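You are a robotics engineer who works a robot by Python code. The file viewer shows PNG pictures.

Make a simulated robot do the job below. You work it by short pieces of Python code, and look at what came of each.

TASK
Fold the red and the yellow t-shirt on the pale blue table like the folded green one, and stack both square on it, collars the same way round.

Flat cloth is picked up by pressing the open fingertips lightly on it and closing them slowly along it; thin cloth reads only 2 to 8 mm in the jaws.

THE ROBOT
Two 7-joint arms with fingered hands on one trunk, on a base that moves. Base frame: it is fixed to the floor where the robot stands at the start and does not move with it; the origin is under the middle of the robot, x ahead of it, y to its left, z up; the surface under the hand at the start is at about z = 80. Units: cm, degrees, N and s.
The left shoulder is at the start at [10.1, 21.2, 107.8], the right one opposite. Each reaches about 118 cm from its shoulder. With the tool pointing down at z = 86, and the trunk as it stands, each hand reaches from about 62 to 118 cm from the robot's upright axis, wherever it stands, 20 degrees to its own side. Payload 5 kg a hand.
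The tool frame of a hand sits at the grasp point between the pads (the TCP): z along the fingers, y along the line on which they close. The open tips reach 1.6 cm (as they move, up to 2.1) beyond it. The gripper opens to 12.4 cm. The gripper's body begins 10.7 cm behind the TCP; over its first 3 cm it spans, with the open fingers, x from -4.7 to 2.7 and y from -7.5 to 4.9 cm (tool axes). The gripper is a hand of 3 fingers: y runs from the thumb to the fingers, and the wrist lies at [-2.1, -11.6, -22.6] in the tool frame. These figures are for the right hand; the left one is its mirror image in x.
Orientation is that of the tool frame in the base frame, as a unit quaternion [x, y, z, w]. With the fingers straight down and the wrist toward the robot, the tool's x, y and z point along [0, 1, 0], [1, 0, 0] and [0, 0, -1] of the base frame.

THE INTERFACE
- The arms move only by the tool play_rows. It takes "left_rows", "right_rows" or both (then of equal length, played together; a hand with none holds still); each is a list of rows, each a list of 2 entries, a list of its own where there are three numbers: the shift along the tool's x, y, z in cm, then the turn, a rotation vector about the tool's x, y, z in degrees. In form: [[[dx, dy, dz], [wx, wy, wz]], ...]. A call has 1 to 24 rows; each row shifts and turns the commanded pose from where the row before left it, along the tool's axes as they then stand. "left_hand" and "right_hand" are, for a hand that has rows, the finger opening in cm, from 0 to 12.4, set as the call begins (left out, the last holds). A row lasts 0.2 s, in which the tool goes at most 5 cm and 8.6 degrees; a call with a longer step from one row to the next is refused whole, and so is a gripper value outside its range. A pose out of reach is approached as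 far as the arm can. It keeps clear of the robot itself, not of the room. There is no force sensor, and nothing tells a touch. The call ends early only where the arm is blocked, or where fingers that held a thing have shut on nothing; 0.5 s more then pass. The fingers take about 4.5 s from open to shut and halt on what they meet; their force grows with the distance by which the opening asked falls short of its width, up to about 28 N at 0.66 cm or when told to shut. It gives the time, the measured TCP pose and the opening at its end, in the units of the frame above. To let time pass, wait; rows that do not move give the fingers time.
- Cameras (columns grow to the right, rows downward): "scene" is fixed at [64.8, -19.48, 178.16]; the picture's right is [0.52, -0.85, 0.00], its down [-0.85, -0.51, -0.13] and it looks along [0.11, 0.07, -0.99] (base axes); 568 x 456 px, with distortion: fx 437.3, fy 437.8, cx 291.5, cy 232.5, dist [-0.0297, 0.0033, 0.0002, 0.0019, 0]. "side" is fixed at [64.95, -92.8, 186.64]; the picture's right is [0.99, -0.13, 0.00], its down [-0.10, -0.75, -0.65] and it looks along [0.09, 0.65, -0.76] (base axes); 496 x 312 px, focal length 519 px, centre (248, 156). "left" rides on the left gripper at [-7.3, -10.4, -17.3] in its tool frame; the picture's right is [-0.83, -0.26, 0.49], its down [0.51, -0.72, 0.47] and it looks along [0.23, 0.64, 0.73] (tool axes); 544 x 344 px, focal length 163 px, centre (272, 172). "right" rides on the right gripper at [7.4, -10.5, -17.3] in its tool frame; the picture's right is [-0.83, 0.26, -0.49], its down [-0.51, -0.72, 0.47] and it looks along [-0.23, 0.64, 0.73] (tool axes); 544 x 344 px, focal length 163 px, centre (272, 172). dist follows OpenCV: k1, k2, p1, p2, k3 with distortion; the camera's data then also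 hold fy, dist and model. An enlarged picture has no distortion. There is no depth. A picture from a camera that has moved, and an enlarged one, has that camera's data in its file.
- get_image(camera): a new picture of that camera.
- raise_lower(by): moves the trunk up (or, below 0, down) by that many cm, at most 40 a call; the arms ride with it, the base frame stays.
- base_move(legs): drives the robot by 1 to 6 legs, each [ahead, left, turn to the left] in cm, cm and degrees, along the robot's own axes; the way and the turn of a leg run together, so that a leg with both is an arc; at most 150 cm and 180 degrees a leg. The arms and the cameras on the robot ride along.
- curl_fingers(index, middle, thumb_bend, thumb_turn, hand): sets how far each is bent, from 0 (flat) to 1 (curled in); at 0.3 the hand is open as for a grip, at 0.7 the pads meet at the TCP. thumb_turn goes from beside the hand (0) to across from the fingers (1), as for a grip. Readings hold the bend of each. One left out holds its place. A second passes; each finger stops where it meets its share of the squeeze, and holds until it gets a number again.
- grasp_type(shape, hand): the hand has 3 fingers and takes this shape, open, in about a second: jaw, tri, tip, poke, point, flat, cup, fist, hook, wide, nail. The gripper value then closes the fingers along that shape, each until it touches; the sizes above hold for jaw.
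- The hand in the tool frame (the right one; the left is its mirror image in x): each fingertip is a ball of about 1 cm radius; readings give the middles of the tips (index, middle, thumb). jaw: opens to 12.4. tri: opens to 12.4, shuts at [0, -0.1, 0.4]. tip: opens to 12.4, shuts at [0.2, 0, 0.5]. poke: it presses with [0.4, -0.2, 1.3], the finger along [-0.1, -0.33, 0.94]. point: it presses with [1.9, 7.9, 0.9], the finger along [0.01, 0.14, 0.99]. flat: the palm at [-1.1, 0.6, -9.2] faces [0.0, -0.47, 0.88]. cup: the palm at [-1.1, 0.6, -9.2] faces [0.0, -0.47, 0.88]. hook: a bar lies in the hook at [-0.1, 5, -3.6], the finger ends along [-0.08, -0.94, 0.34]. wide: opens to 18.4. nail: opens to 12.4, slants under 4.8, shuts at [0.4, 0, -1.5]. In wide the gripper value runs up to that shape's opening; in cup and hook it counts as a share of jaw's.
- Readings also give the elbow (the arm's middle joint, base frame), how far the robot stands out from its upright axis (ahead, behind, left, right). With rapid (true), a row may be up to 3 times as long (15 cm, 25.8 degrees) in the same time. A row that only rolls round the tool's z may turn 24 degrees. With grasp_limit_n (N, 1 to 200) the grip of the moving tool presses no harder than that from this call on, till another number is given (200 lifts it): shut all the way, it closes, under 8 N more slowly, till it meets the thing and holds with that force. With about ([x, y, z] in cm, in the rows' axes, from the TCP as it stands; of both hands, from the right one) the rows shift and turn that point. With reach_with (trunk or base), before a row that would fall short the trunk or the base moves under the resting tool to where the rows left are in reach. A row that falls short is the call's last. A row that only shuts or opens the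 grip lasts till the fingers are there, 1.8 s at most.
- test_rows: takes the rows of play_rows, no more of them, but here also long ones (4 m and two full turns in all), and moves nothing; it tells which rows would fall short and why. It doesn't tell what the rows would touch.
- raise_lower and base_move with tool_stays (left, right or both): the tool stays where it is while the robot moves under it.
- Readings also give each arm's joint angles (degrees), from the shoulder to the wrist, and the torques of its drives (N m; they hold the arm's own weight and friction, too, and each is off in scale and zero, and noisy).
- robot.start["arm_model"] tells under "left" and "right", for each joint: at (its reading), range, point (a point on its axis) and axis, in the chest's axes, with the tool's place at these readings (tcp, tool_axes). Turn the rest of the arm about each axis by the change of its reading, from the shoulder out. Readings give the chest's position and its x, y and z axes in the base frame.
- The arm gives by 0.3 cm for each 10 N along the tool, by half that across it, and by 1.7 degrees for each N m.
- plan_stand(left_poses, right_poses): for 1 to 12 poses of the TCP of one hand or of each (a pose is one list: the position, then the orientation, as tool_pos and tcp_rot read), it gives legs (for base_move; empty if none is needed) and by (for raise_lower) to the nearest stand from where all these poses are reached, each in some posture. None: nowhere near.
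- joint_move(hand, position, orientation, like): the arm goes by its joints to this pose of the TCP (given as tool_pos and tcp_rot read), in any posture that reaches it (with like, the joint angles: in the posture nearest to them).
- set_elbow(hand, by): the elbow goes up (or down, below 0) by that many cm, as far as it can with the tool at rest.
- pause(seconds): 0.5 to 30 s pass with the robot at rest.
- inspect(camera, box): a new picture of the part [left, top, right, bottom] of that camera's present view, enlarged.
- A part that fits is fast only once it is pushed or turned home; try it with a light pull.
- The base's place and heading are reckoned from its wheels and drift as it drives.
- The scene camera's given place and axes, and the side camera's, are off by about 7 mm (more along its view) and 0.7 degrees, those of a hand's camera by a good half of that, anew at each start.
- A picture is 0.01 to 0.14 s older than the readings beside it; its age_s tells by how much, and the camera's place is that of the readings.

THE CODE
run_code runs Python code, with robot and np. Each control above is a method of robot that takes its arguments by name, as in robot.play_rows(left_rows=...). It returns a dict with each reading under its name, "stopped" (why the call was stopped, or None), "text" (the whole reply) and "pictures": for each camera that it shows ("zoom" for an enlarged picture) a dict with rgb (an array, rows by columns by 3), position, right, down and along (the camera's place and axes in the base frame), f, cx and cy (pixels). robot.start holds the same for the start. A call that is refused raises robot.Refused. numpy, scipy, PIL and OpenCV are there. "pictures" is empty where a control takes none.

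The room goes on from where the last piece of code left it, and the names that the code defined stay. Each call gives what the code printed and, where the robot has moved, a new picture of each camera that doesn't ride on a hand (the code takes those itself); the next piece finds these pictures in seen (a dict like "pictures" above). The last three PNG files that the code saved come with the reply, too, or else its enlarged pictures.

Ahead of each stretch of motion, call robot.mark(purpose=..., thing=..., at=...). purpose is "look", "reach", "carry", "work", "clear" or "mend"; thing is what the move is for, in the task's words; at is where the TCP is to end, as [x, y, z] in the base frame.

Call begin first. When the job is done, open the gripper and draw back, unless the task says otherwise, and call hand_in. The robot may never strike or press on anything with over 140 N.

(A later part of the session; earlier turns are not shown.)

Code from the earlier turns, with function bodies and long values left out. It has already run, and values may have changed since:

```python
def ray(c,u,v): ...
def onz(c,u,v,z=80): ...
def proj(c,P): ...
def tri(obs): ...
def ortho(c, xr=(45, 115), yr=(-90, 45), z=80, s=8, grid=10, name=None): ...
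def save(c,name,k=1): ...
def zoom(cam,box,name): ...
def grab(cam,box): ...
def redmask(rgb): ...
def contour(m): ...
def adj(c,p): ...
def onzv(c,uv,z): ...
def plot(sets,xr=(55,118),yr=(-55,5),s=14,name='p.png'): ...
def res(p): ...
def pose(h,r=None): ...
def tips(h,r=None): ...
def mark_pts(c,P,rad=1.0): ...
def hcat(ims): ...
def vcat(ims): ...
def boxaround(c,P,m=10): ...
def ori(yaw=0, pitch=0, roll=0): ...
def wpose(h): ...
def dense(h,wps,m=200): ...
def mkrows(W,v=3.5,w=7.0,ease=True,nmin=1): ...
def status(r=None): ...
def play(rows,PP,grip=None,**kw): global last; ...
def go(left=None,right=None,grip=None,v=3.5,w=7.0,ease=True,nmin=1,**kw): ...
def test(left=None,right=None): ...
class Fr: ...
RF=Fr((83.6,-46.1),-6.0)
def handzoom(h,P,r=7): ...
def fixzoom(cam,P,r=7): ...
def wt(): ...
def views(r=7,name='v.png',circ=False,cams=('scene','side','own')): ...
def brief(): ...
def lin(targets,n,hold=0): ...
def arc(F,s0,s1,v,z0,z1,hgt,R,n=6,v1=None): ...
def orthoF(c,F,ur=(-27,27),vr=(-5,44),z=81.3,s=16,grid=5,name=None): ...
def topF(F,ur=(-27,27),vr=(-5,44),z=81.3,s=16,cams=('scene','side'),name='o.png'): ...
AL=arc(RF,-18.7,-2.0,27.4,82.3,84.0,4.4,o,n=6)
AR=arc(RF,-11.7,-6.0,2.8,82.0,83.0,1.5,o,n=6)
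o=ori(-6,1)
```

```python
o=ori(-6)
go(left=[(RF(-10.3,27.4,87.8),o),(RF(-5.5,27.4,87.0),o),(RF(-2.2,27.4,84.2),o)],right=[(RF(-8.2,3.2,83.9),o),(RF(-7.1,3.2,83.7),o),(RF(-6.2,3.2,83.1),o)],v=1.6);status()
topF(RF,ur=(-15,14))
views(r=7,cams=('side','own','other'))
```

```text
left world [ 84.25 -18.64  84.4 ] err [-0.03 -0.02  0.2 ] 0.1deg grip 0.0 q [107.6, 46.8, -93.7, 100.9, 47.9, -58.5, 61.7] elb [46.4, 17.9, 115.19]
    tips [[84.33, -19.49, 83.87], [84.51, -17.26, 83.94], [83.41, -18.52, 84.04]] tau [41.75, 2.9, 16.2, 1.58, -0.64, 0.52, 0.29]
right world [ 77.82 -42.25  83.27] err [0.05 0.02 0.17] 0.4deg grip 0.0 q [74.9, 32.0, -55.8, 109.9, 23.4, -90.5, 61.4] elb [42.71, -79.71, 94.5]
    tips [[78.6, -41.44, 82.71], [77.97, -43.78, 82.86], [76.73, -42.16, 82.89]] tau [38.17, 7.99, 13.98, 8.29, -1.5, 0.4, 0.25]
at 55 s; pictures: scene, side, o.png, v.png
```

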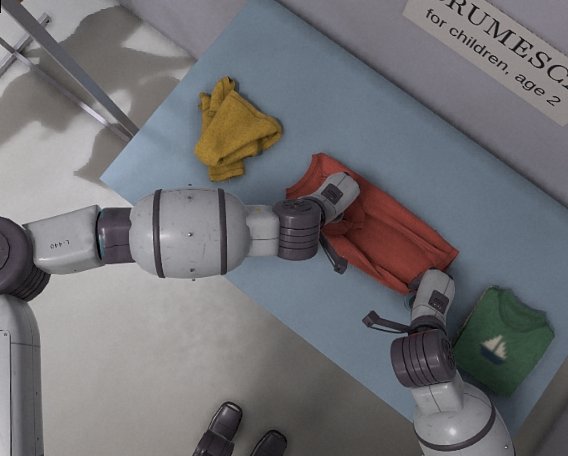

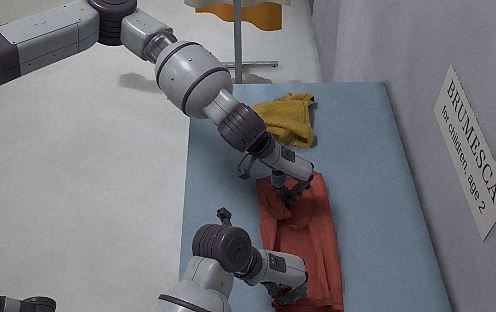

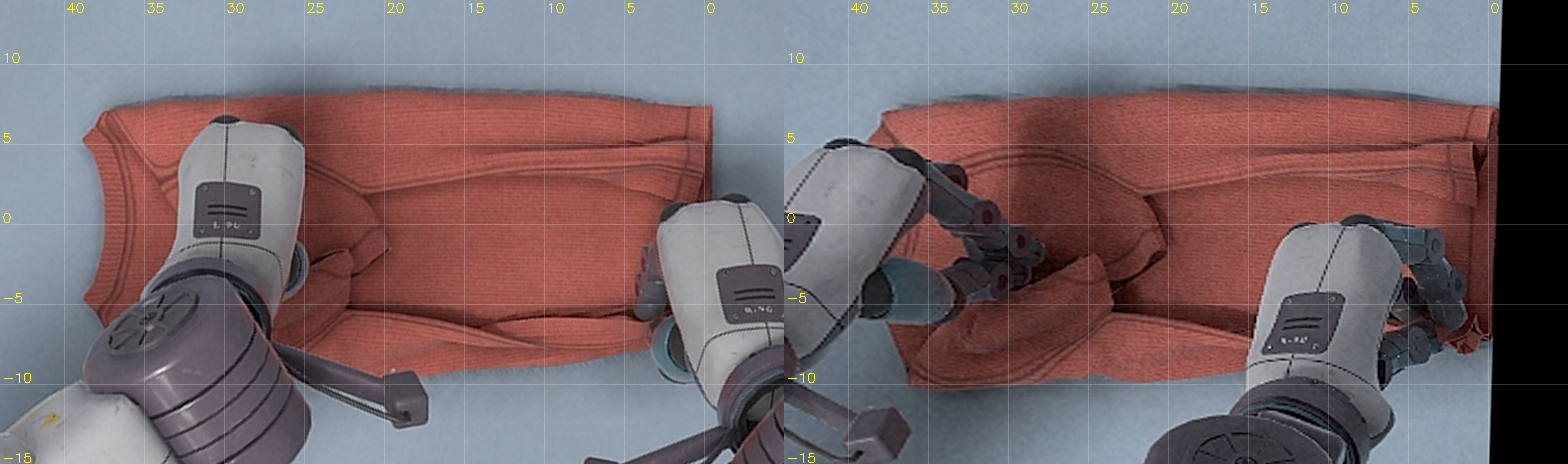

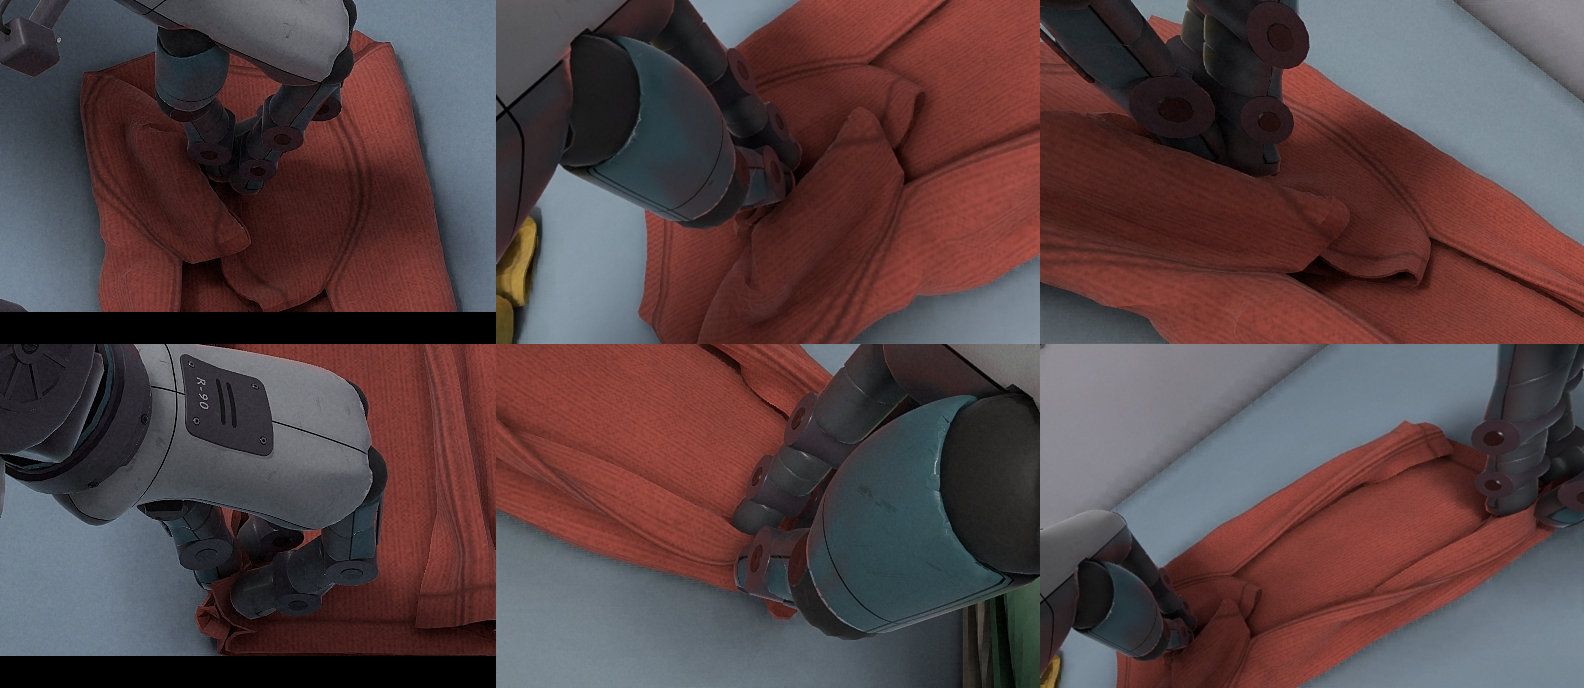

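```python
o=ori(-6)
go(left=[(RF(0,27.3,85.0),o),(RF(2.0,27.2,84.3),o)],v=1.2)
topF(RF,ur=(-15,14),name='o0.png')
robot.mark(purpose='clear',thing='red t-shirt, near side fold',at=RF(3.4,27.2,84.3).tolist())
play(*lin({'left':(RF(3.4,27.2,84.4),o),'right':(RF(-5.8,3.2,83.6),o)},7),grip={'left':3.2,'right':3.6});brief()
topF(RF,ur=(-15,14))
views(r=7,cams=('side','own','other'))
```

```text
l z 84.40 err [-0.03  0.01  0.19] rot [ 0.2 -0.2  0. ] g 3.24 [[-0.81, 2.54, 0.48], [1.52, 2.61, 0.53], [-0.04, -2.68, 0.29]] [45.16, 2.42, 16.29, 0.75, -0.43, 0.51, 0.19]
r z 83.60 err [ 0.07 -0.03  0.12] rot [-0.3  0.  -0.2] g 3.76 [[0.76, 2.77, 0.52], [-1.47, 2.85, 0.52], [-0.07, -2.88, 0.28]] [39.68, 7.75, 14.15, 7.84, -1.54, 0.36, 0.23]
at 59 s; pictures: scene, side, o0.png, o.png, v.png
```

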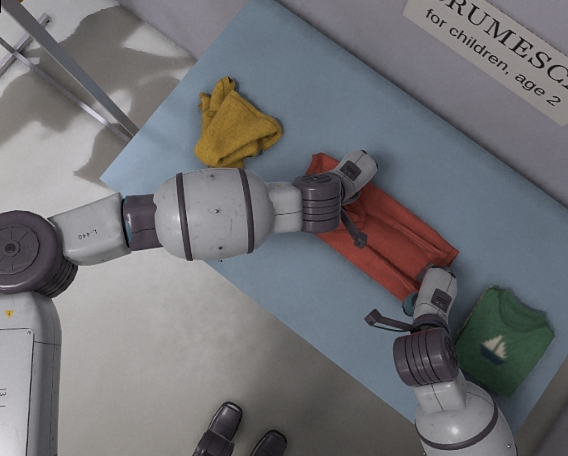

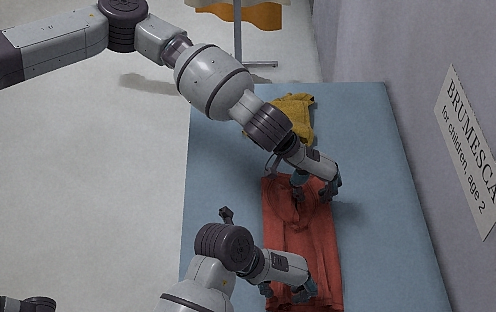

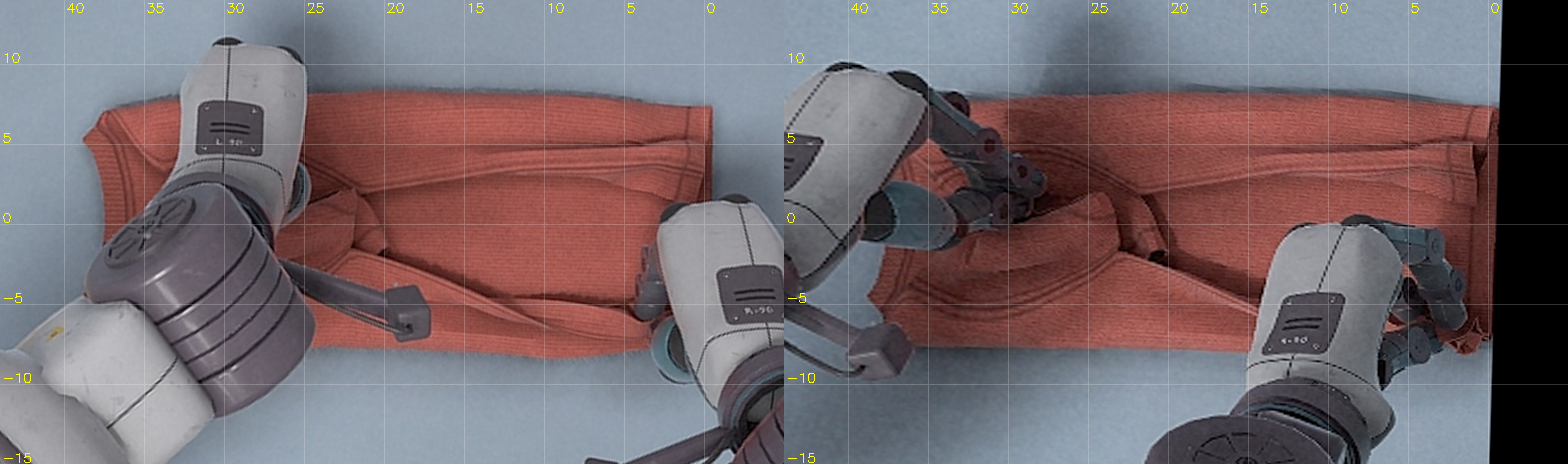

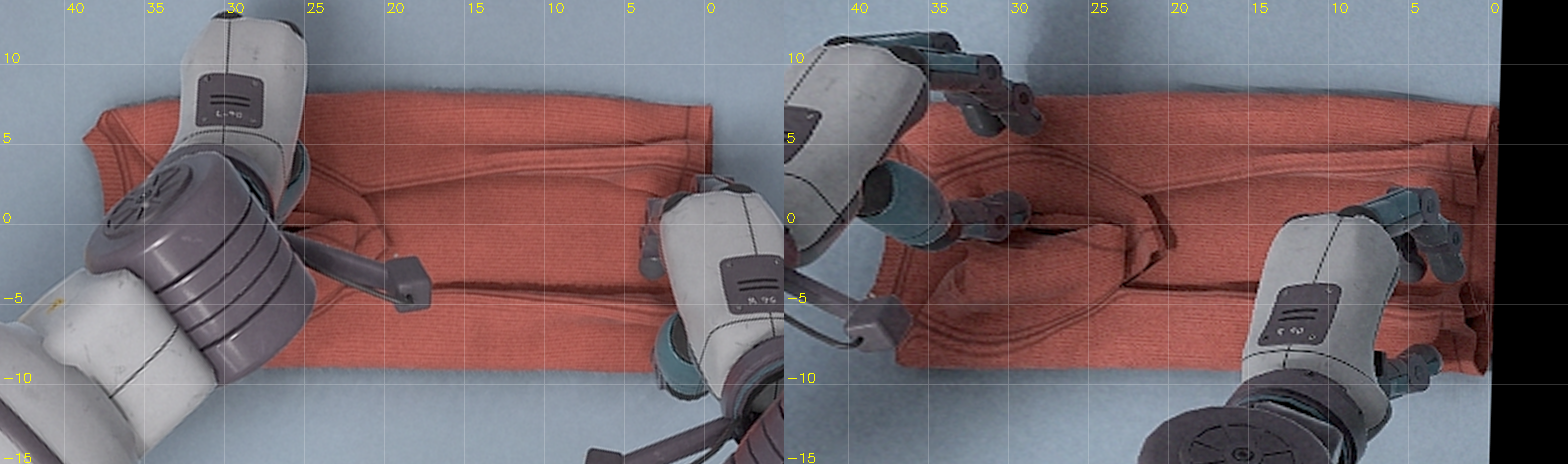

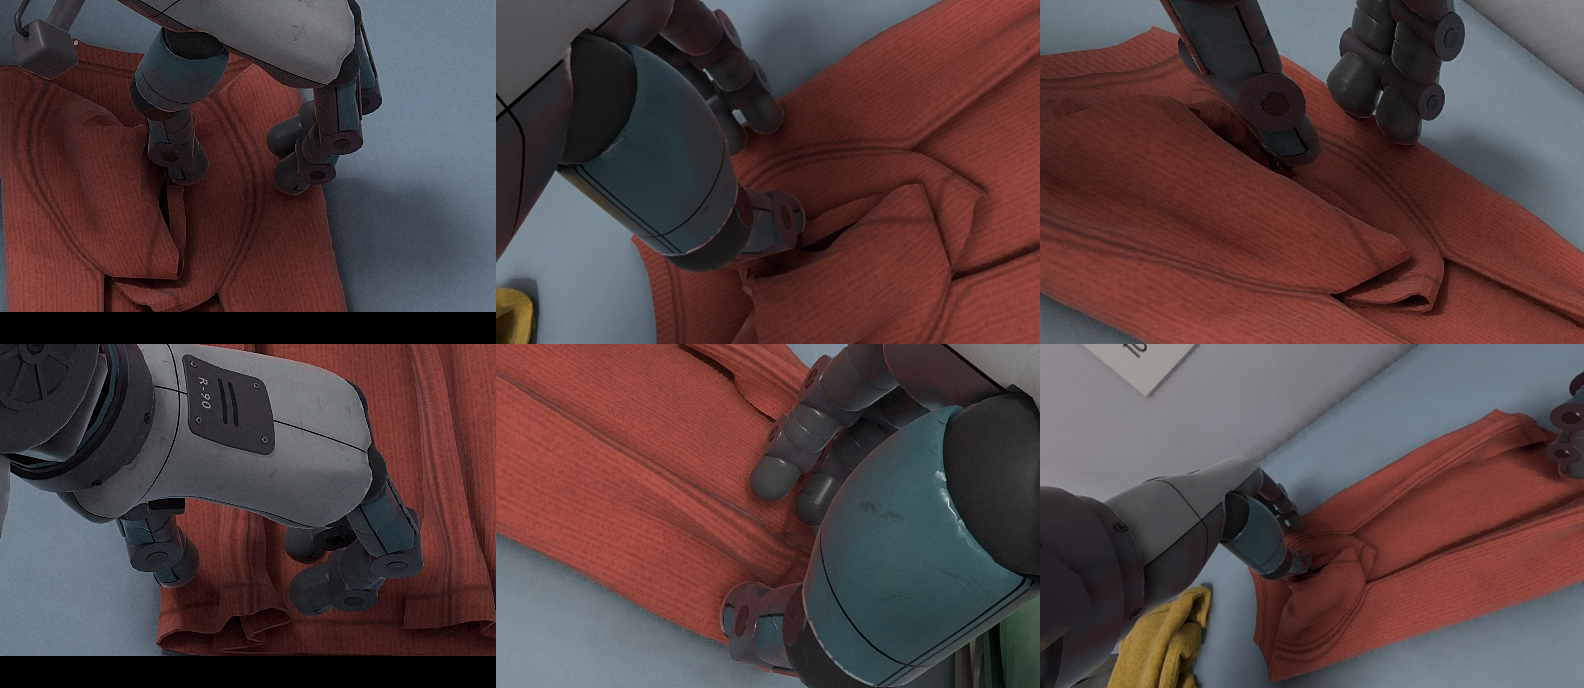

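```python
oL=ori(-96,2);oR=ori(84,0)
test(left=[(RF(4,30,91),ori(-35)),(RF(5.3,36.4,88),oL),(RF(5.3,36.4,82),oL),(RF(5.3,18,94),oL),(RF(5.3,3,84),oL),(RF(5.3,3,92),oL),(RF(0,17,82),oL),(RF(0,17,106),oL),([88,-64,106],ori(-6)),([71,-62,86],ori(-6))],
     right=[(RF(-6,12,91),ori(30)),(RF(-6.3,35.9,88),oR),(RF(-6.3,35.9,82),oR),(RF(-6.3,18,94),oR),(RF(-6.3,3,84),oR),(RF(-6.3,3,92),oR),([62,-70,100],ori(40)),([58,-85,102],ori(20)),([58,-85,102],ori(20)),([58,-85,102],ori(20))]);
```

```text
every row is in reach
left fingertips at the last pose, as now bent (base frame): [[74.3, -63.8, 85.6], [74.5, -61.5, 85.6], [69.1, -62.4, 85.9]]
right fingertips at the last pose, as now bent (base frame): [[60.4, -83.9, 101.7], [61.3, -86.0, 101.7], [55.4, -86.6, 101.8]]
at 59 s; pictures: scene, side
```

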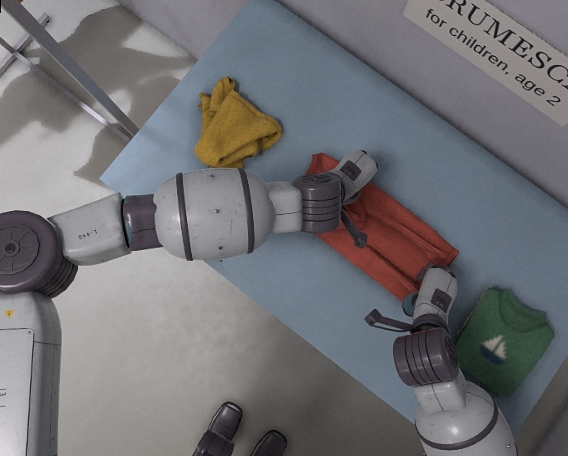

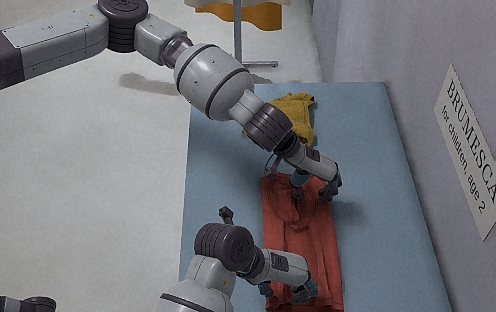

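```python
robot.mark(purpose='reach',thing='red t-shirt, shoulder corners',at=RF(5.3,36.4,86).tolist())
go(left=[(RF(3.6,27.6,87.5),ori(-12)),(RF(4.8,34,90),ori(-60)),(RF(5.3,36.4,88),ori(-88,2))],
   right=[(RF(-5.9,3.8,86.8),ori(0)),(RF(-6.3,14,91),ori(48)),(RF(-6.3,24,90),ori(76))],grip={'left':4.8,'right':4.8},v=3.2)
status();topF(RF,ur=(-15,14))
```

```text
left world [ 92.6  -10.47  88.19] err [-0.08 -0.02  0.19] 0.2deg grip 4.8 q [105.2, 35.2, -77.5, 51.7, 116.5, -76.3, -77.4] elb [51.9, 10.1, 113.38]
    tips [[92.01, -13.8, 87.77], [94.2, -13.82, 87.84], [92.49, -7.03, 87.81]] tau [50.52, 4.08, 11.36, 2.21, 1.42, -0.23, 0.31]
right world [ 79.94 -21.54  90.09] err [0.1  0.03 0.09] 0.4deg grip 4.8 q [90.4, 16.9, -60.1, 85.6, 72.1, -71.6, -19.6] elb [52.99, -67.92, 101.71]
    tips [[80.0, -18.17, 89.51], [82.2, -18.59, 89.59], [79.1, -24.96, 89.83]] tau [47.97, -0.24, 15.48, 7.42, 0.25, 0.72, 0.2]
at 62 s; pictures: scene, side, o.png
```

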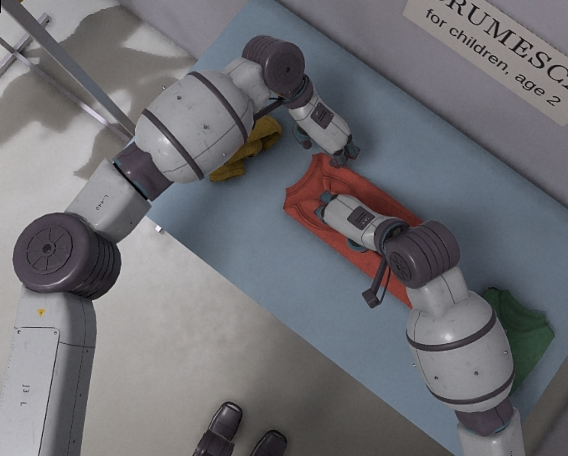

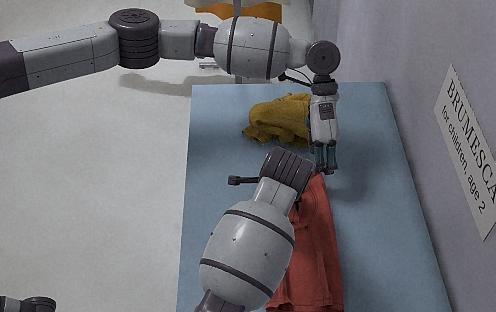

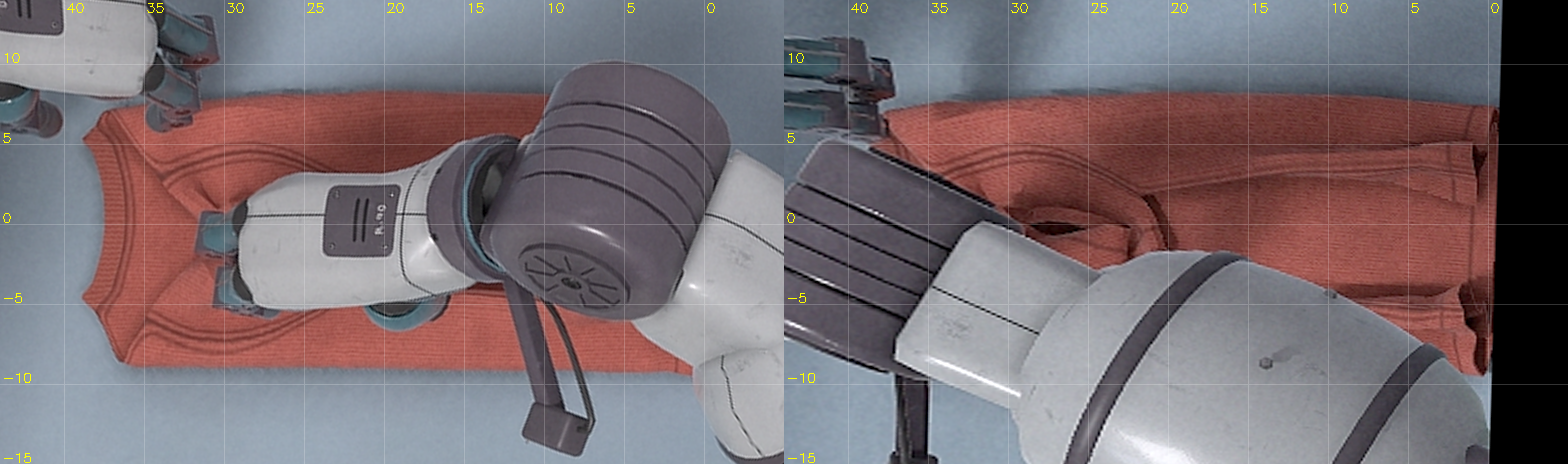

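```python
oL=ori(-96,2);oR=ori(84,0)
robot.mark(purpose='reach',thing='red t-shirt, shoulder corners',at=RF(5.1,36.3,82.1).tolist())
go(left=[(RF(5.1,36.3,86),oL),(RF(5.1,36.3,83.6),oL)],right=[(RF(-6.5,33.5,86.8),oR),(RF(-6.5,35.4,83.6),oR)],v=2.5)
status()
topF(RF,ur=(-14,14),vr=(22,46),s=24)
views(r=7,cams=('scene','own','other'),circ=True)
```

```text
left world [ 92.44 -10.55  83.82] err [-0.03 -0.02  0.22] 0.2deg grip 4.8 q [103.4, 31.1, -78.0, 44.0, 117.5, -80.6, -88.8] elb [53.1, 7.11, 111.7]
    tips [[91.4, -13.77, 83.41], [93.56, -14.09, 83.48], [92.81, -7.13, 83.44]] tau [51.24, 5.22, 9.79, 2.56, 1.44, -0.3, 0.28]
right world [ 80.89 -10.26  83.67] err [ 0.05 -0.05  0.07] 0.2deg grip 4.8 q [89.9, 3.3, -62.8, 68.5, 72.2, -67.9, -31.7] elb [53.89, -56.49, 100.61]
    tips [[80.47, -6.92, 83.1], [82.71, -7.02, 83.18], [80.54, -13.76, 83.41]] tau [49.04, -4.88, 12.76, 8.97, 0.31, 0.68, 0.24]
at 64 s; pictures: scene, side, o.png, v.png
```

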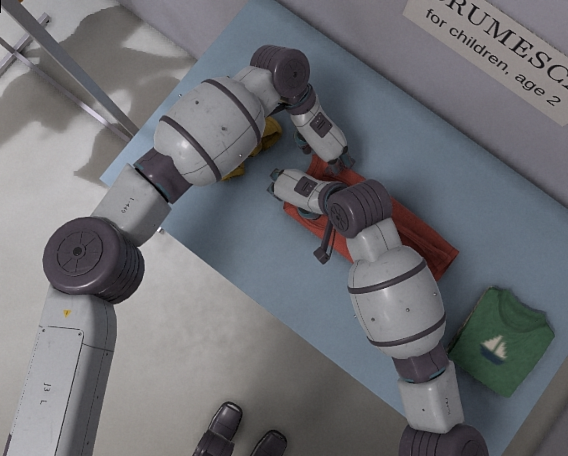

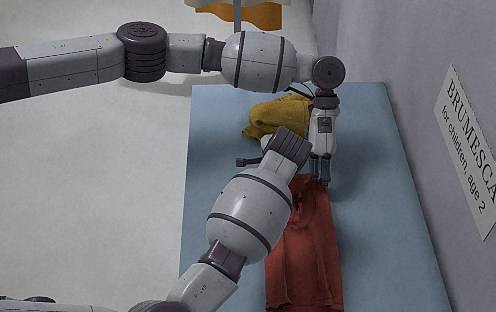

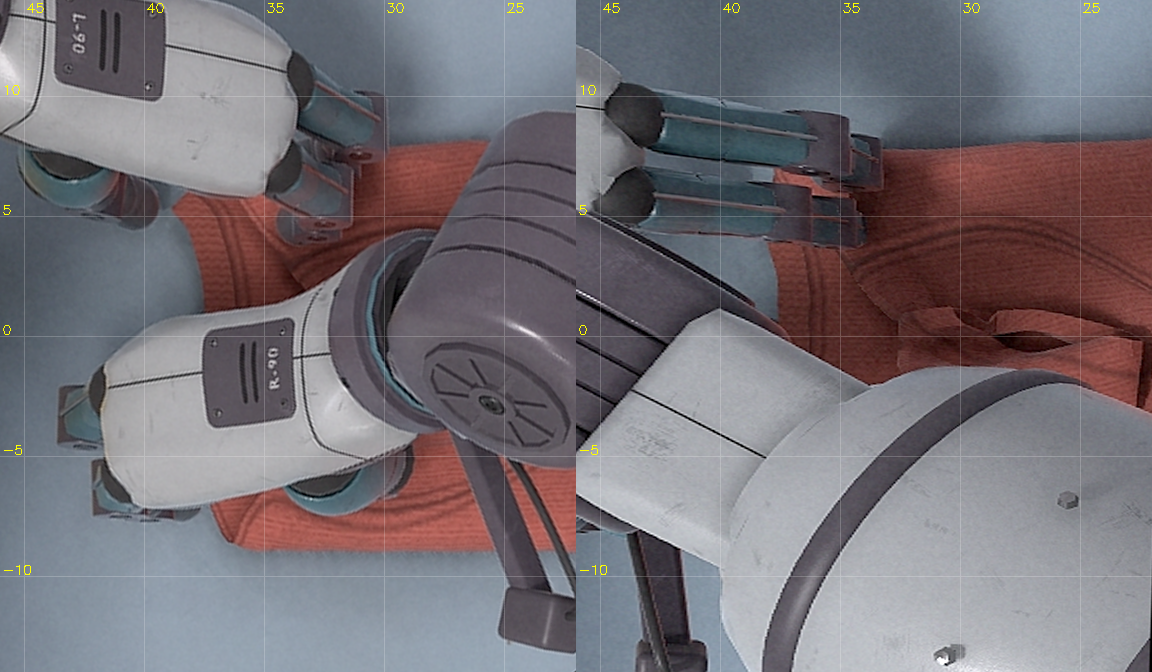

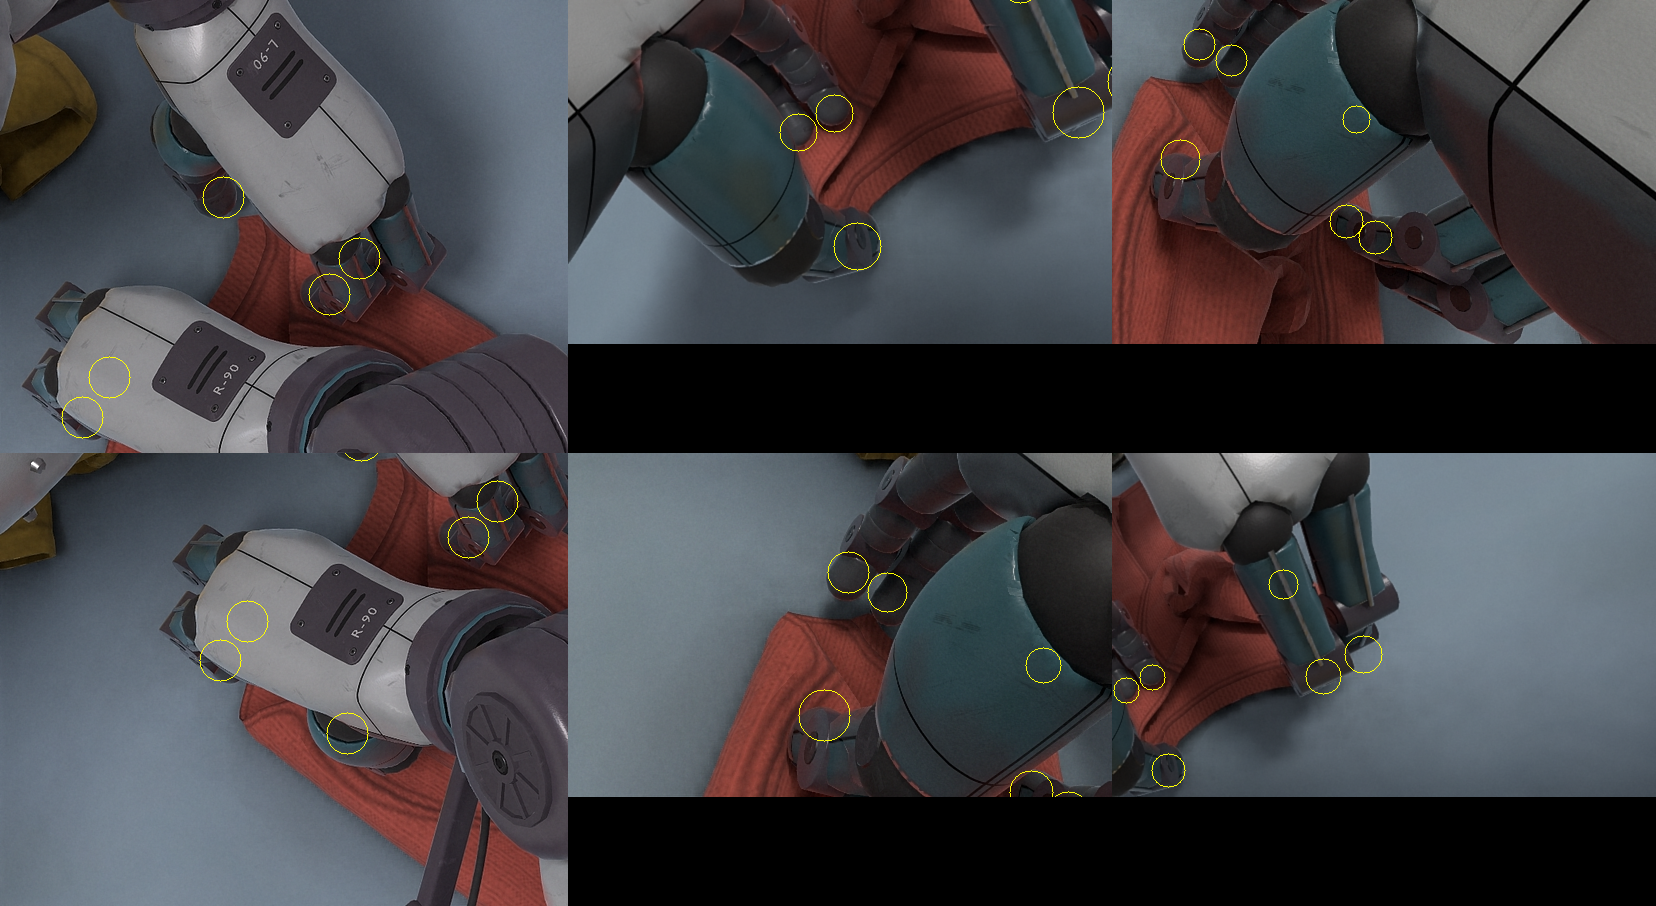

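```python
go(left=[(RF(5.1,36.3,82.05),oL)],right=[(RF(-6.5,35.4,81.8),oR)],v=0.7);brief()
```

```text
l z 82.05 err [-0.08 -0.02  0.43] rot [-0.3  0.2 -0.2] g 4.8 [[-0.71, 3.29, 0.53], [1.54, 3.21, 0.49], [0.02, -3.45, 0.26]] [47.01, 4.63, 8.18, 2.43, 1.03, -0.52, 0.27]
r z 81.80 err [-0.03 -0.01  0.37] rot [ 0.1 -0.2  0.1] g 4.84 [[0.77, 3.28, 0.57], [-1.47, 3.41, 0.5], [-0.02, -3.52, 0.26]] [46.14, -4.66, 10.91, 6.94, 0.13, 0.23, 0.2]
at 65 s; pictures: scene, side
```

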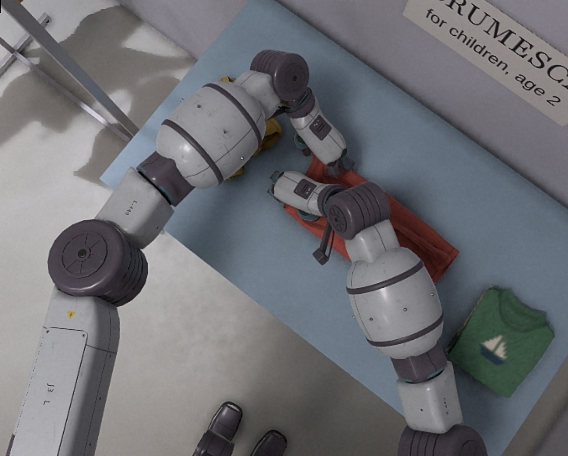

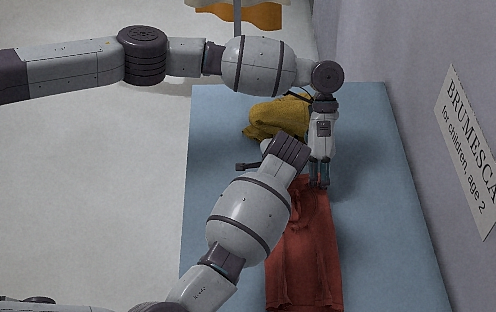

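```python
play(*lin({'left':(RF(5.1,34.2,82.05),oL),'right':(RF(-6.5,33.3,81.8),oR)},9,hold=2),grip={'left':0,'right':0});brief()
views(r=6,cams=('scene','own'),name='v0.png')
robot.mark(purpose='work',thing='red t-shirt, half fold',at=RF(5.1,5,84.5).tolist())
go(left=[(RF(5.1,33.6,84.5),oL),(RF(5.1,31.5,88),oL)],right=[(RF(-6.5,32.7,84.3),oR),(RF(-6.5,30.6,87.8),oR)],v=1.6);brief()
views(r=9,cams=('scene','own','other'))
```

```text
l z 82.05 err [-0.12 -0.08  0.55] rot [-0.2  0.1 -0.2] g 0.0 [[-0.73, 0.48, 0.54], [1.51, 0.44, 0.53], [0.11, -1.22, 0.53]] [46.55, 4.92, 7.81, 0.95, 0.46, 0.29, 0.08]
r z 81.80 err [0.   0.13 0.5 ] rot [-0.1 -0.3 -0. ] g 0.0 [[0.7, 0.5, 0.51], [-1.55, 0.52, 0.53], [-0.16, -1.46, 0.4]] [44.42, -1.51, 11.91, 6.6, -0.06, -0.06, 0.17]
l z 88.00 err [-0.05  0.05  0.13] rot [-0.1 -0.1 -0.2] g 0.0 [[-0.77, 0.01, 0.42], [1.51, 0.44, 0.53], [0.19, -0.98, 0.35]] [50.64, 3.45, 11.9, 1.91, 1.37, 0.09, 0.19]
r z 87.80 err [0.13 0.05 0.06] rot [-0.  -0.2 -0. ] g 0.0 [[1.05, 0.37, 0.49], [-1.8, 0.06, 0.59], [0.04, -1.36, 0.34]] [49.68, -1.9, 14.33, 7.87, 0.69, 0.29, 0.16]
at 72 s; pictures: scene, side, v0.png, v.png
```

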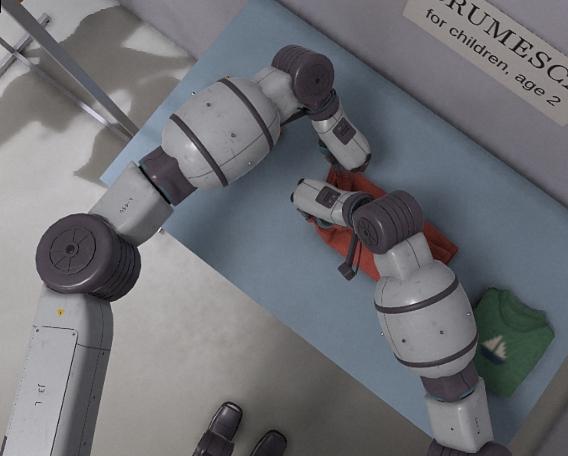

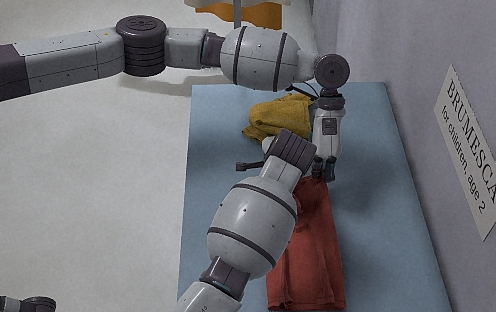

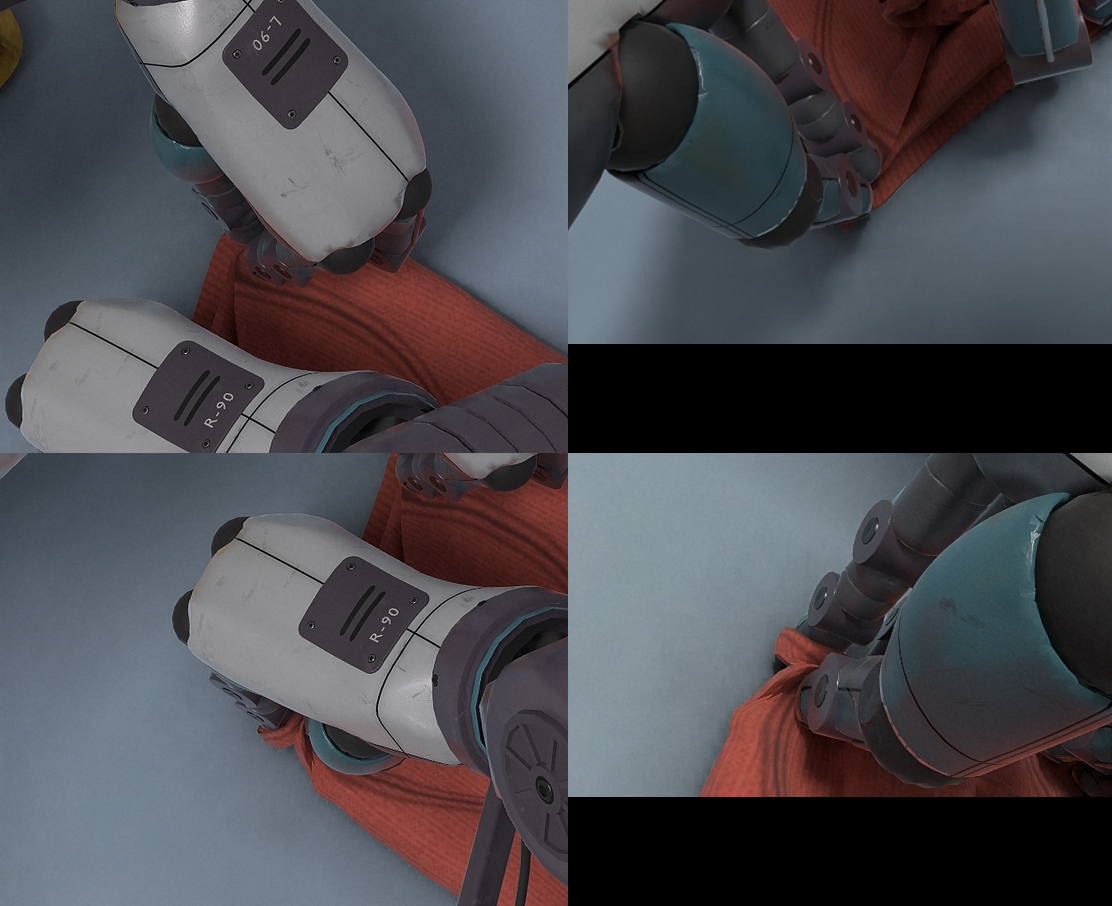

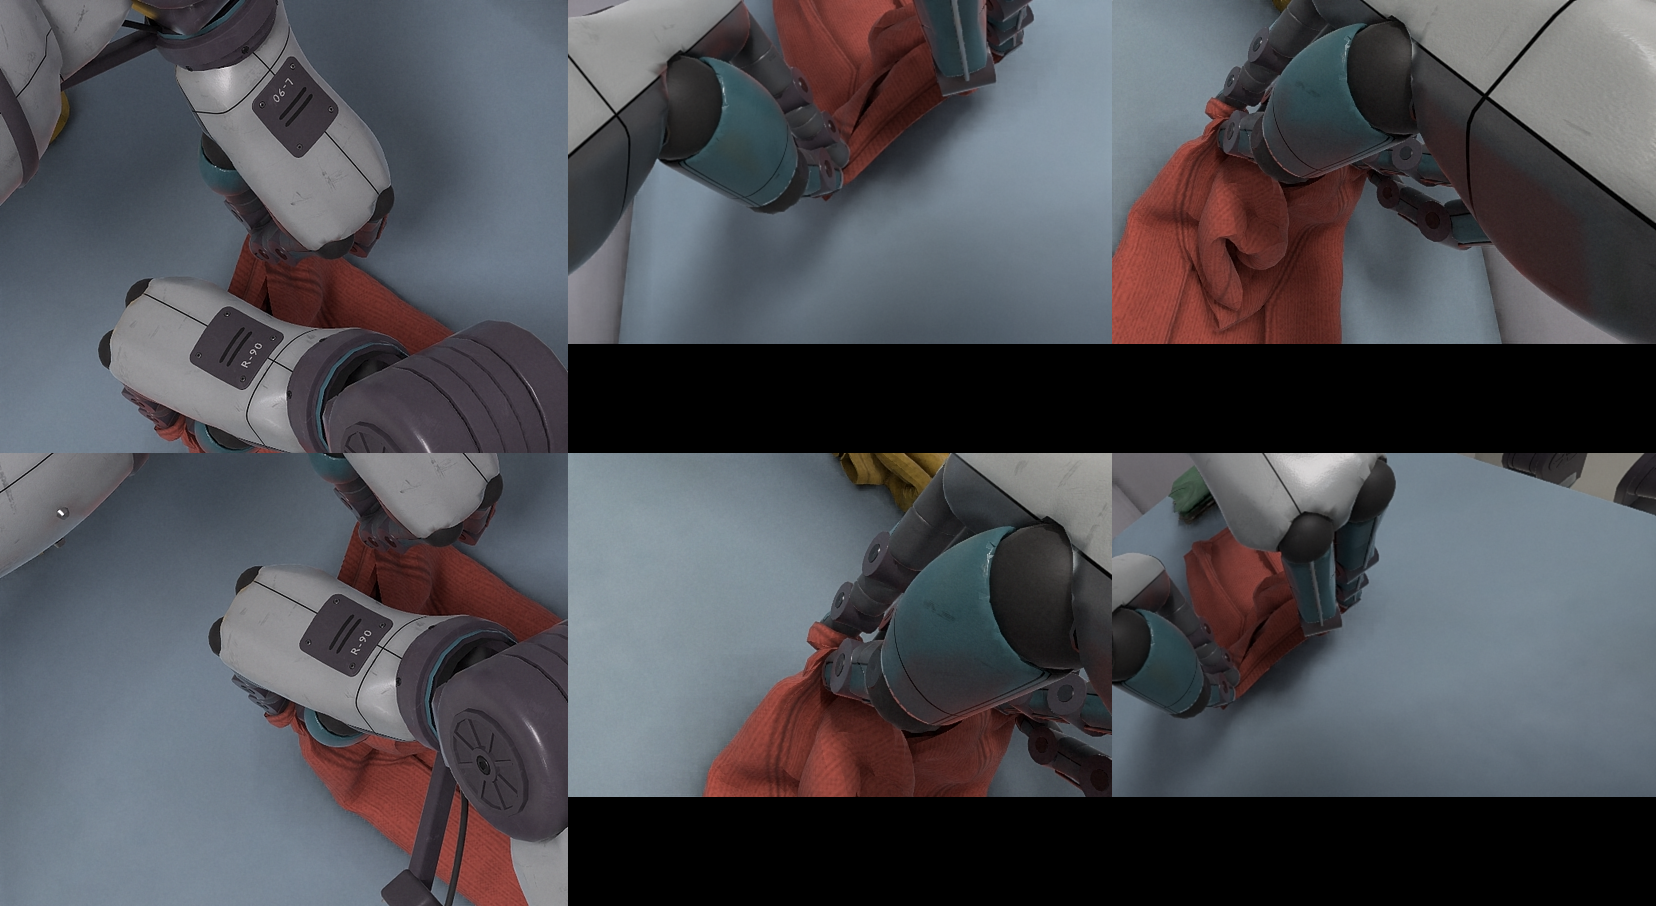

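```python
oL0=ori(-96,0)
go(left=[(RF(5.1,26,92.3),oL0),(RF(5.1,18.5,94),oL0),(RF(5.1,11,91.3),oL0),(RF(5.1,6.0,86.2),oL0)],
   right=[(RF(-6.5,25.6,91.6),oR),(RF(-6.5,18.6,93),oR),(RF(-6.5,11.7,90.6),oR),(RF(-6.5,7.0,85.9),oR)],v=2.0);status()
topF(RF,ur=(-14,14),vr=(-6,26),s=24,z=82)
views(r=10,cams=('side','own','other'))
```

```text
left world [ 89.22 -40.65  86.3 ] err [-0.08  0.02  0.1 ] 0.4deg grip 0.0 q [106.4, 16.5, -83.7, 56.2, 111.8, -67.0, -63.9] elb [57.49, -4.48, 112.7]
    tips [[88.45, -40.58, 85.88], [90.67, -41.25, 85.76], [89.51, -39.7, 85.95]] tau [52.77, 0.85, 13.11, 2.04, 1.13, 0.33, 0.27]
right world [ 77.99 -38.43  86.04] err [0.12 0.03 0.14] 0.3deg grip 0.0 q [83.5, 31.9, -54.4, 91.4, 82.8, -74.3, -38.5] elb [46.6, -79.7, 99.7]
    tips [[76.99, -37.95, 85.55], [79.79, -38.56, 85.46], [77.81, -39.78, 85.7]] tau [45.05, 6.73, 15.15, 7.72, 0.55, 0.27, 0.3]
at 76 s; pictures: scene, side, o.png, v.png
```

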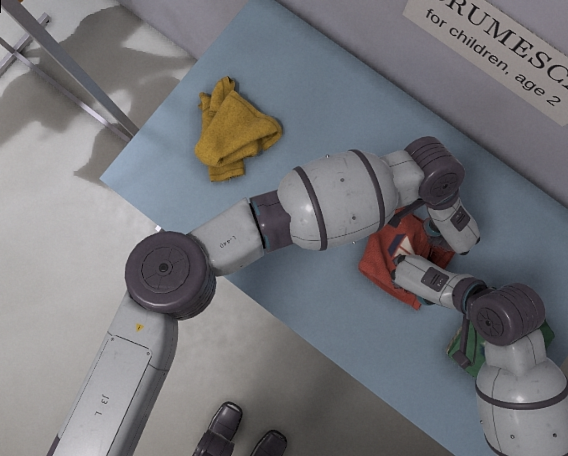

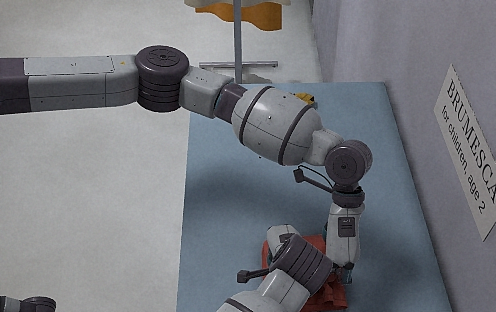

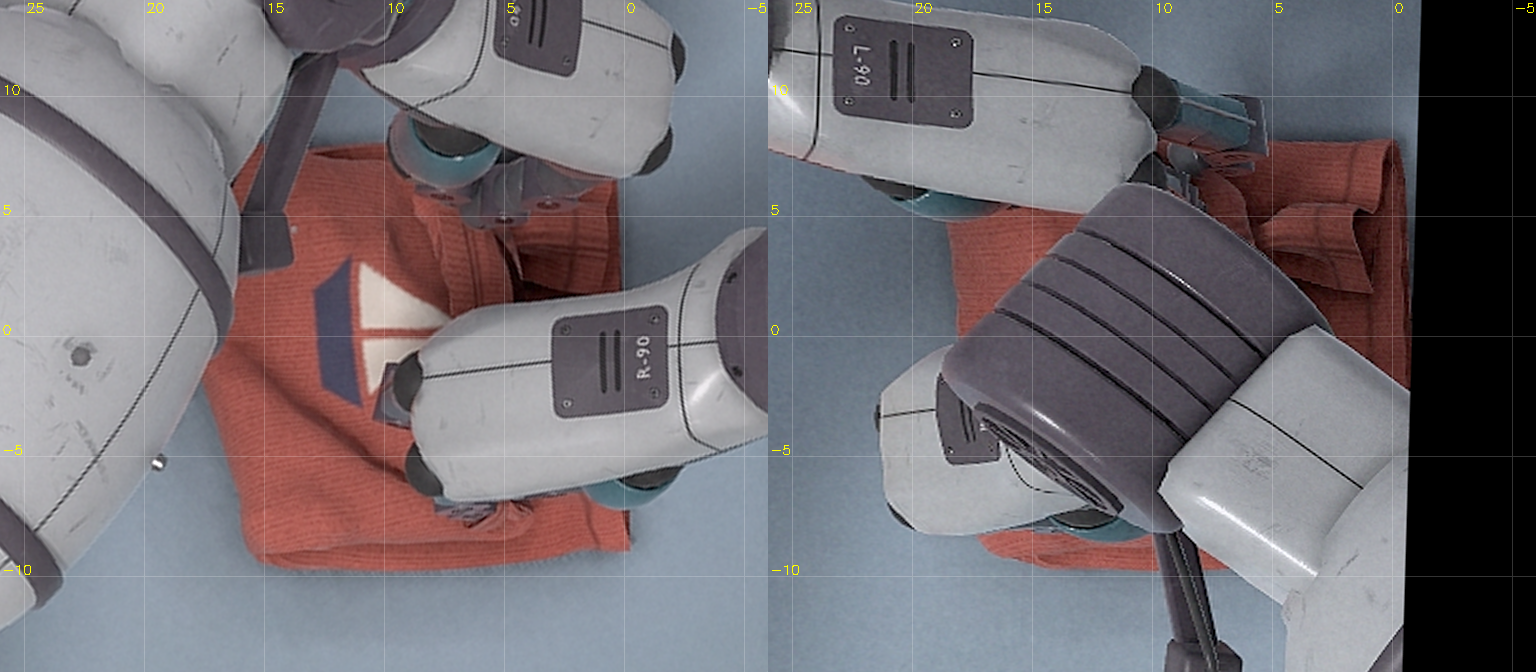

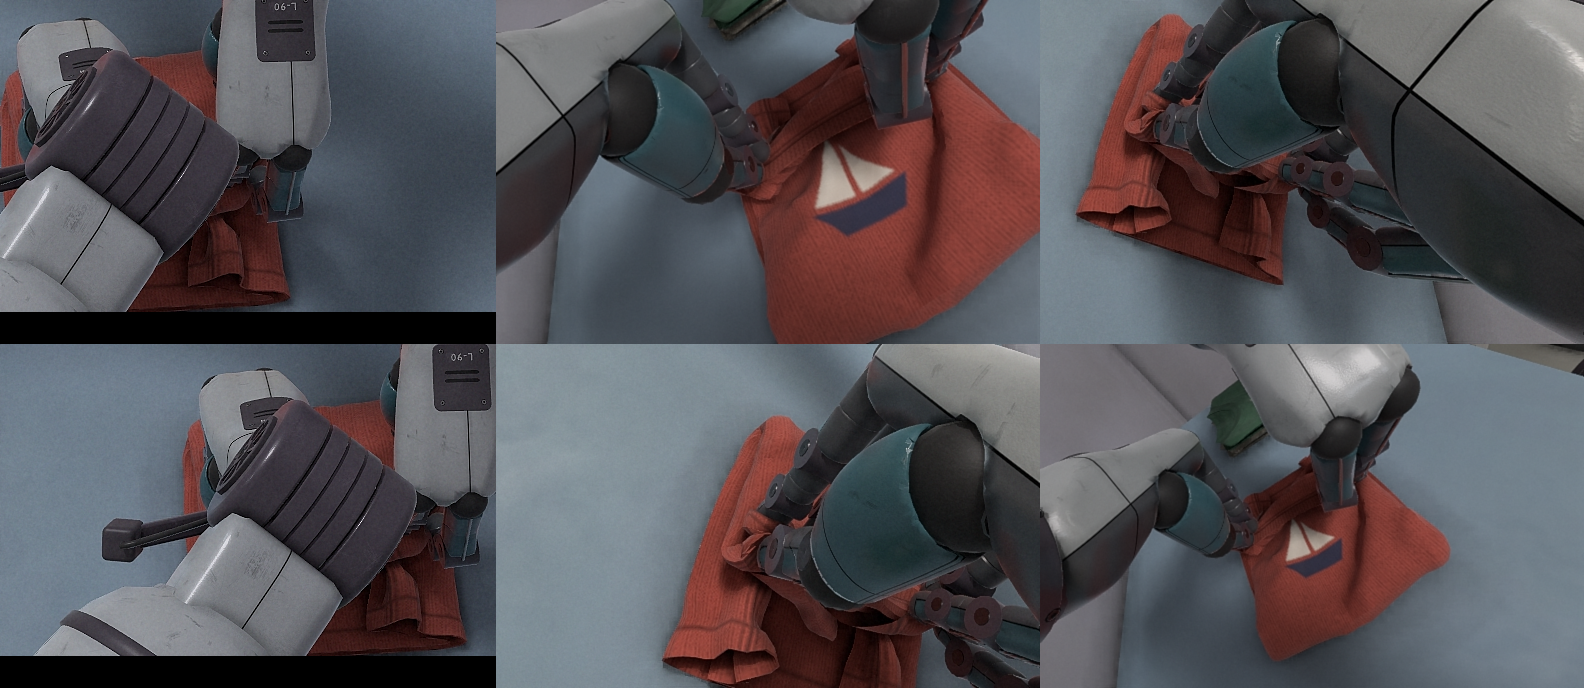

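```python
go(left=[(RF(5.1,5.8,85.0),oL0)],right=[(RF(-6.5,7.0,84.9),oR)],v=0.8)
robot.mark(purpose='clear',thing='red t-shirt, half fold',at=RF(5.1,4.6,85.6).tolist())
play(*lin({'left':(RF(5.1,4.6,85.5),oL0),'right':(RF(-6.5,5.8,85.4),oR)},9),grip={'left':4.6,'right':4.6});brief()
topF(RF,ur=(-14,14),vr=(-6,26),s=24,z=82)
views(r=10,cams=('side','own','other'))
```

```text
l z 85.50 err [-0.06  0.09  0.15] rot [-0.1 -0.2 -0. ] g 4.4 [[-0.92, 3.2, 0.44], [1.59, 3.21, 0.48], [0.0, -3.32, 0.4]] [52.63, 0.36, 12.53, 2.62, 1.34, 0.2, 0.29]
r z 85.40 err [0.06 0.06 0.12] rot [-0.1 -0.2  0.1] g 4.52 [[0.81, 3.33, 0.55], [-1.63, 3.38, 0.49], [0.01, -3.33, 0.44]] [44.12, 7.31, 15.31, 6.22, 0.69, 0.42, 0.26]
at 80 s; pictures: scene, side, o.png, v.png
```

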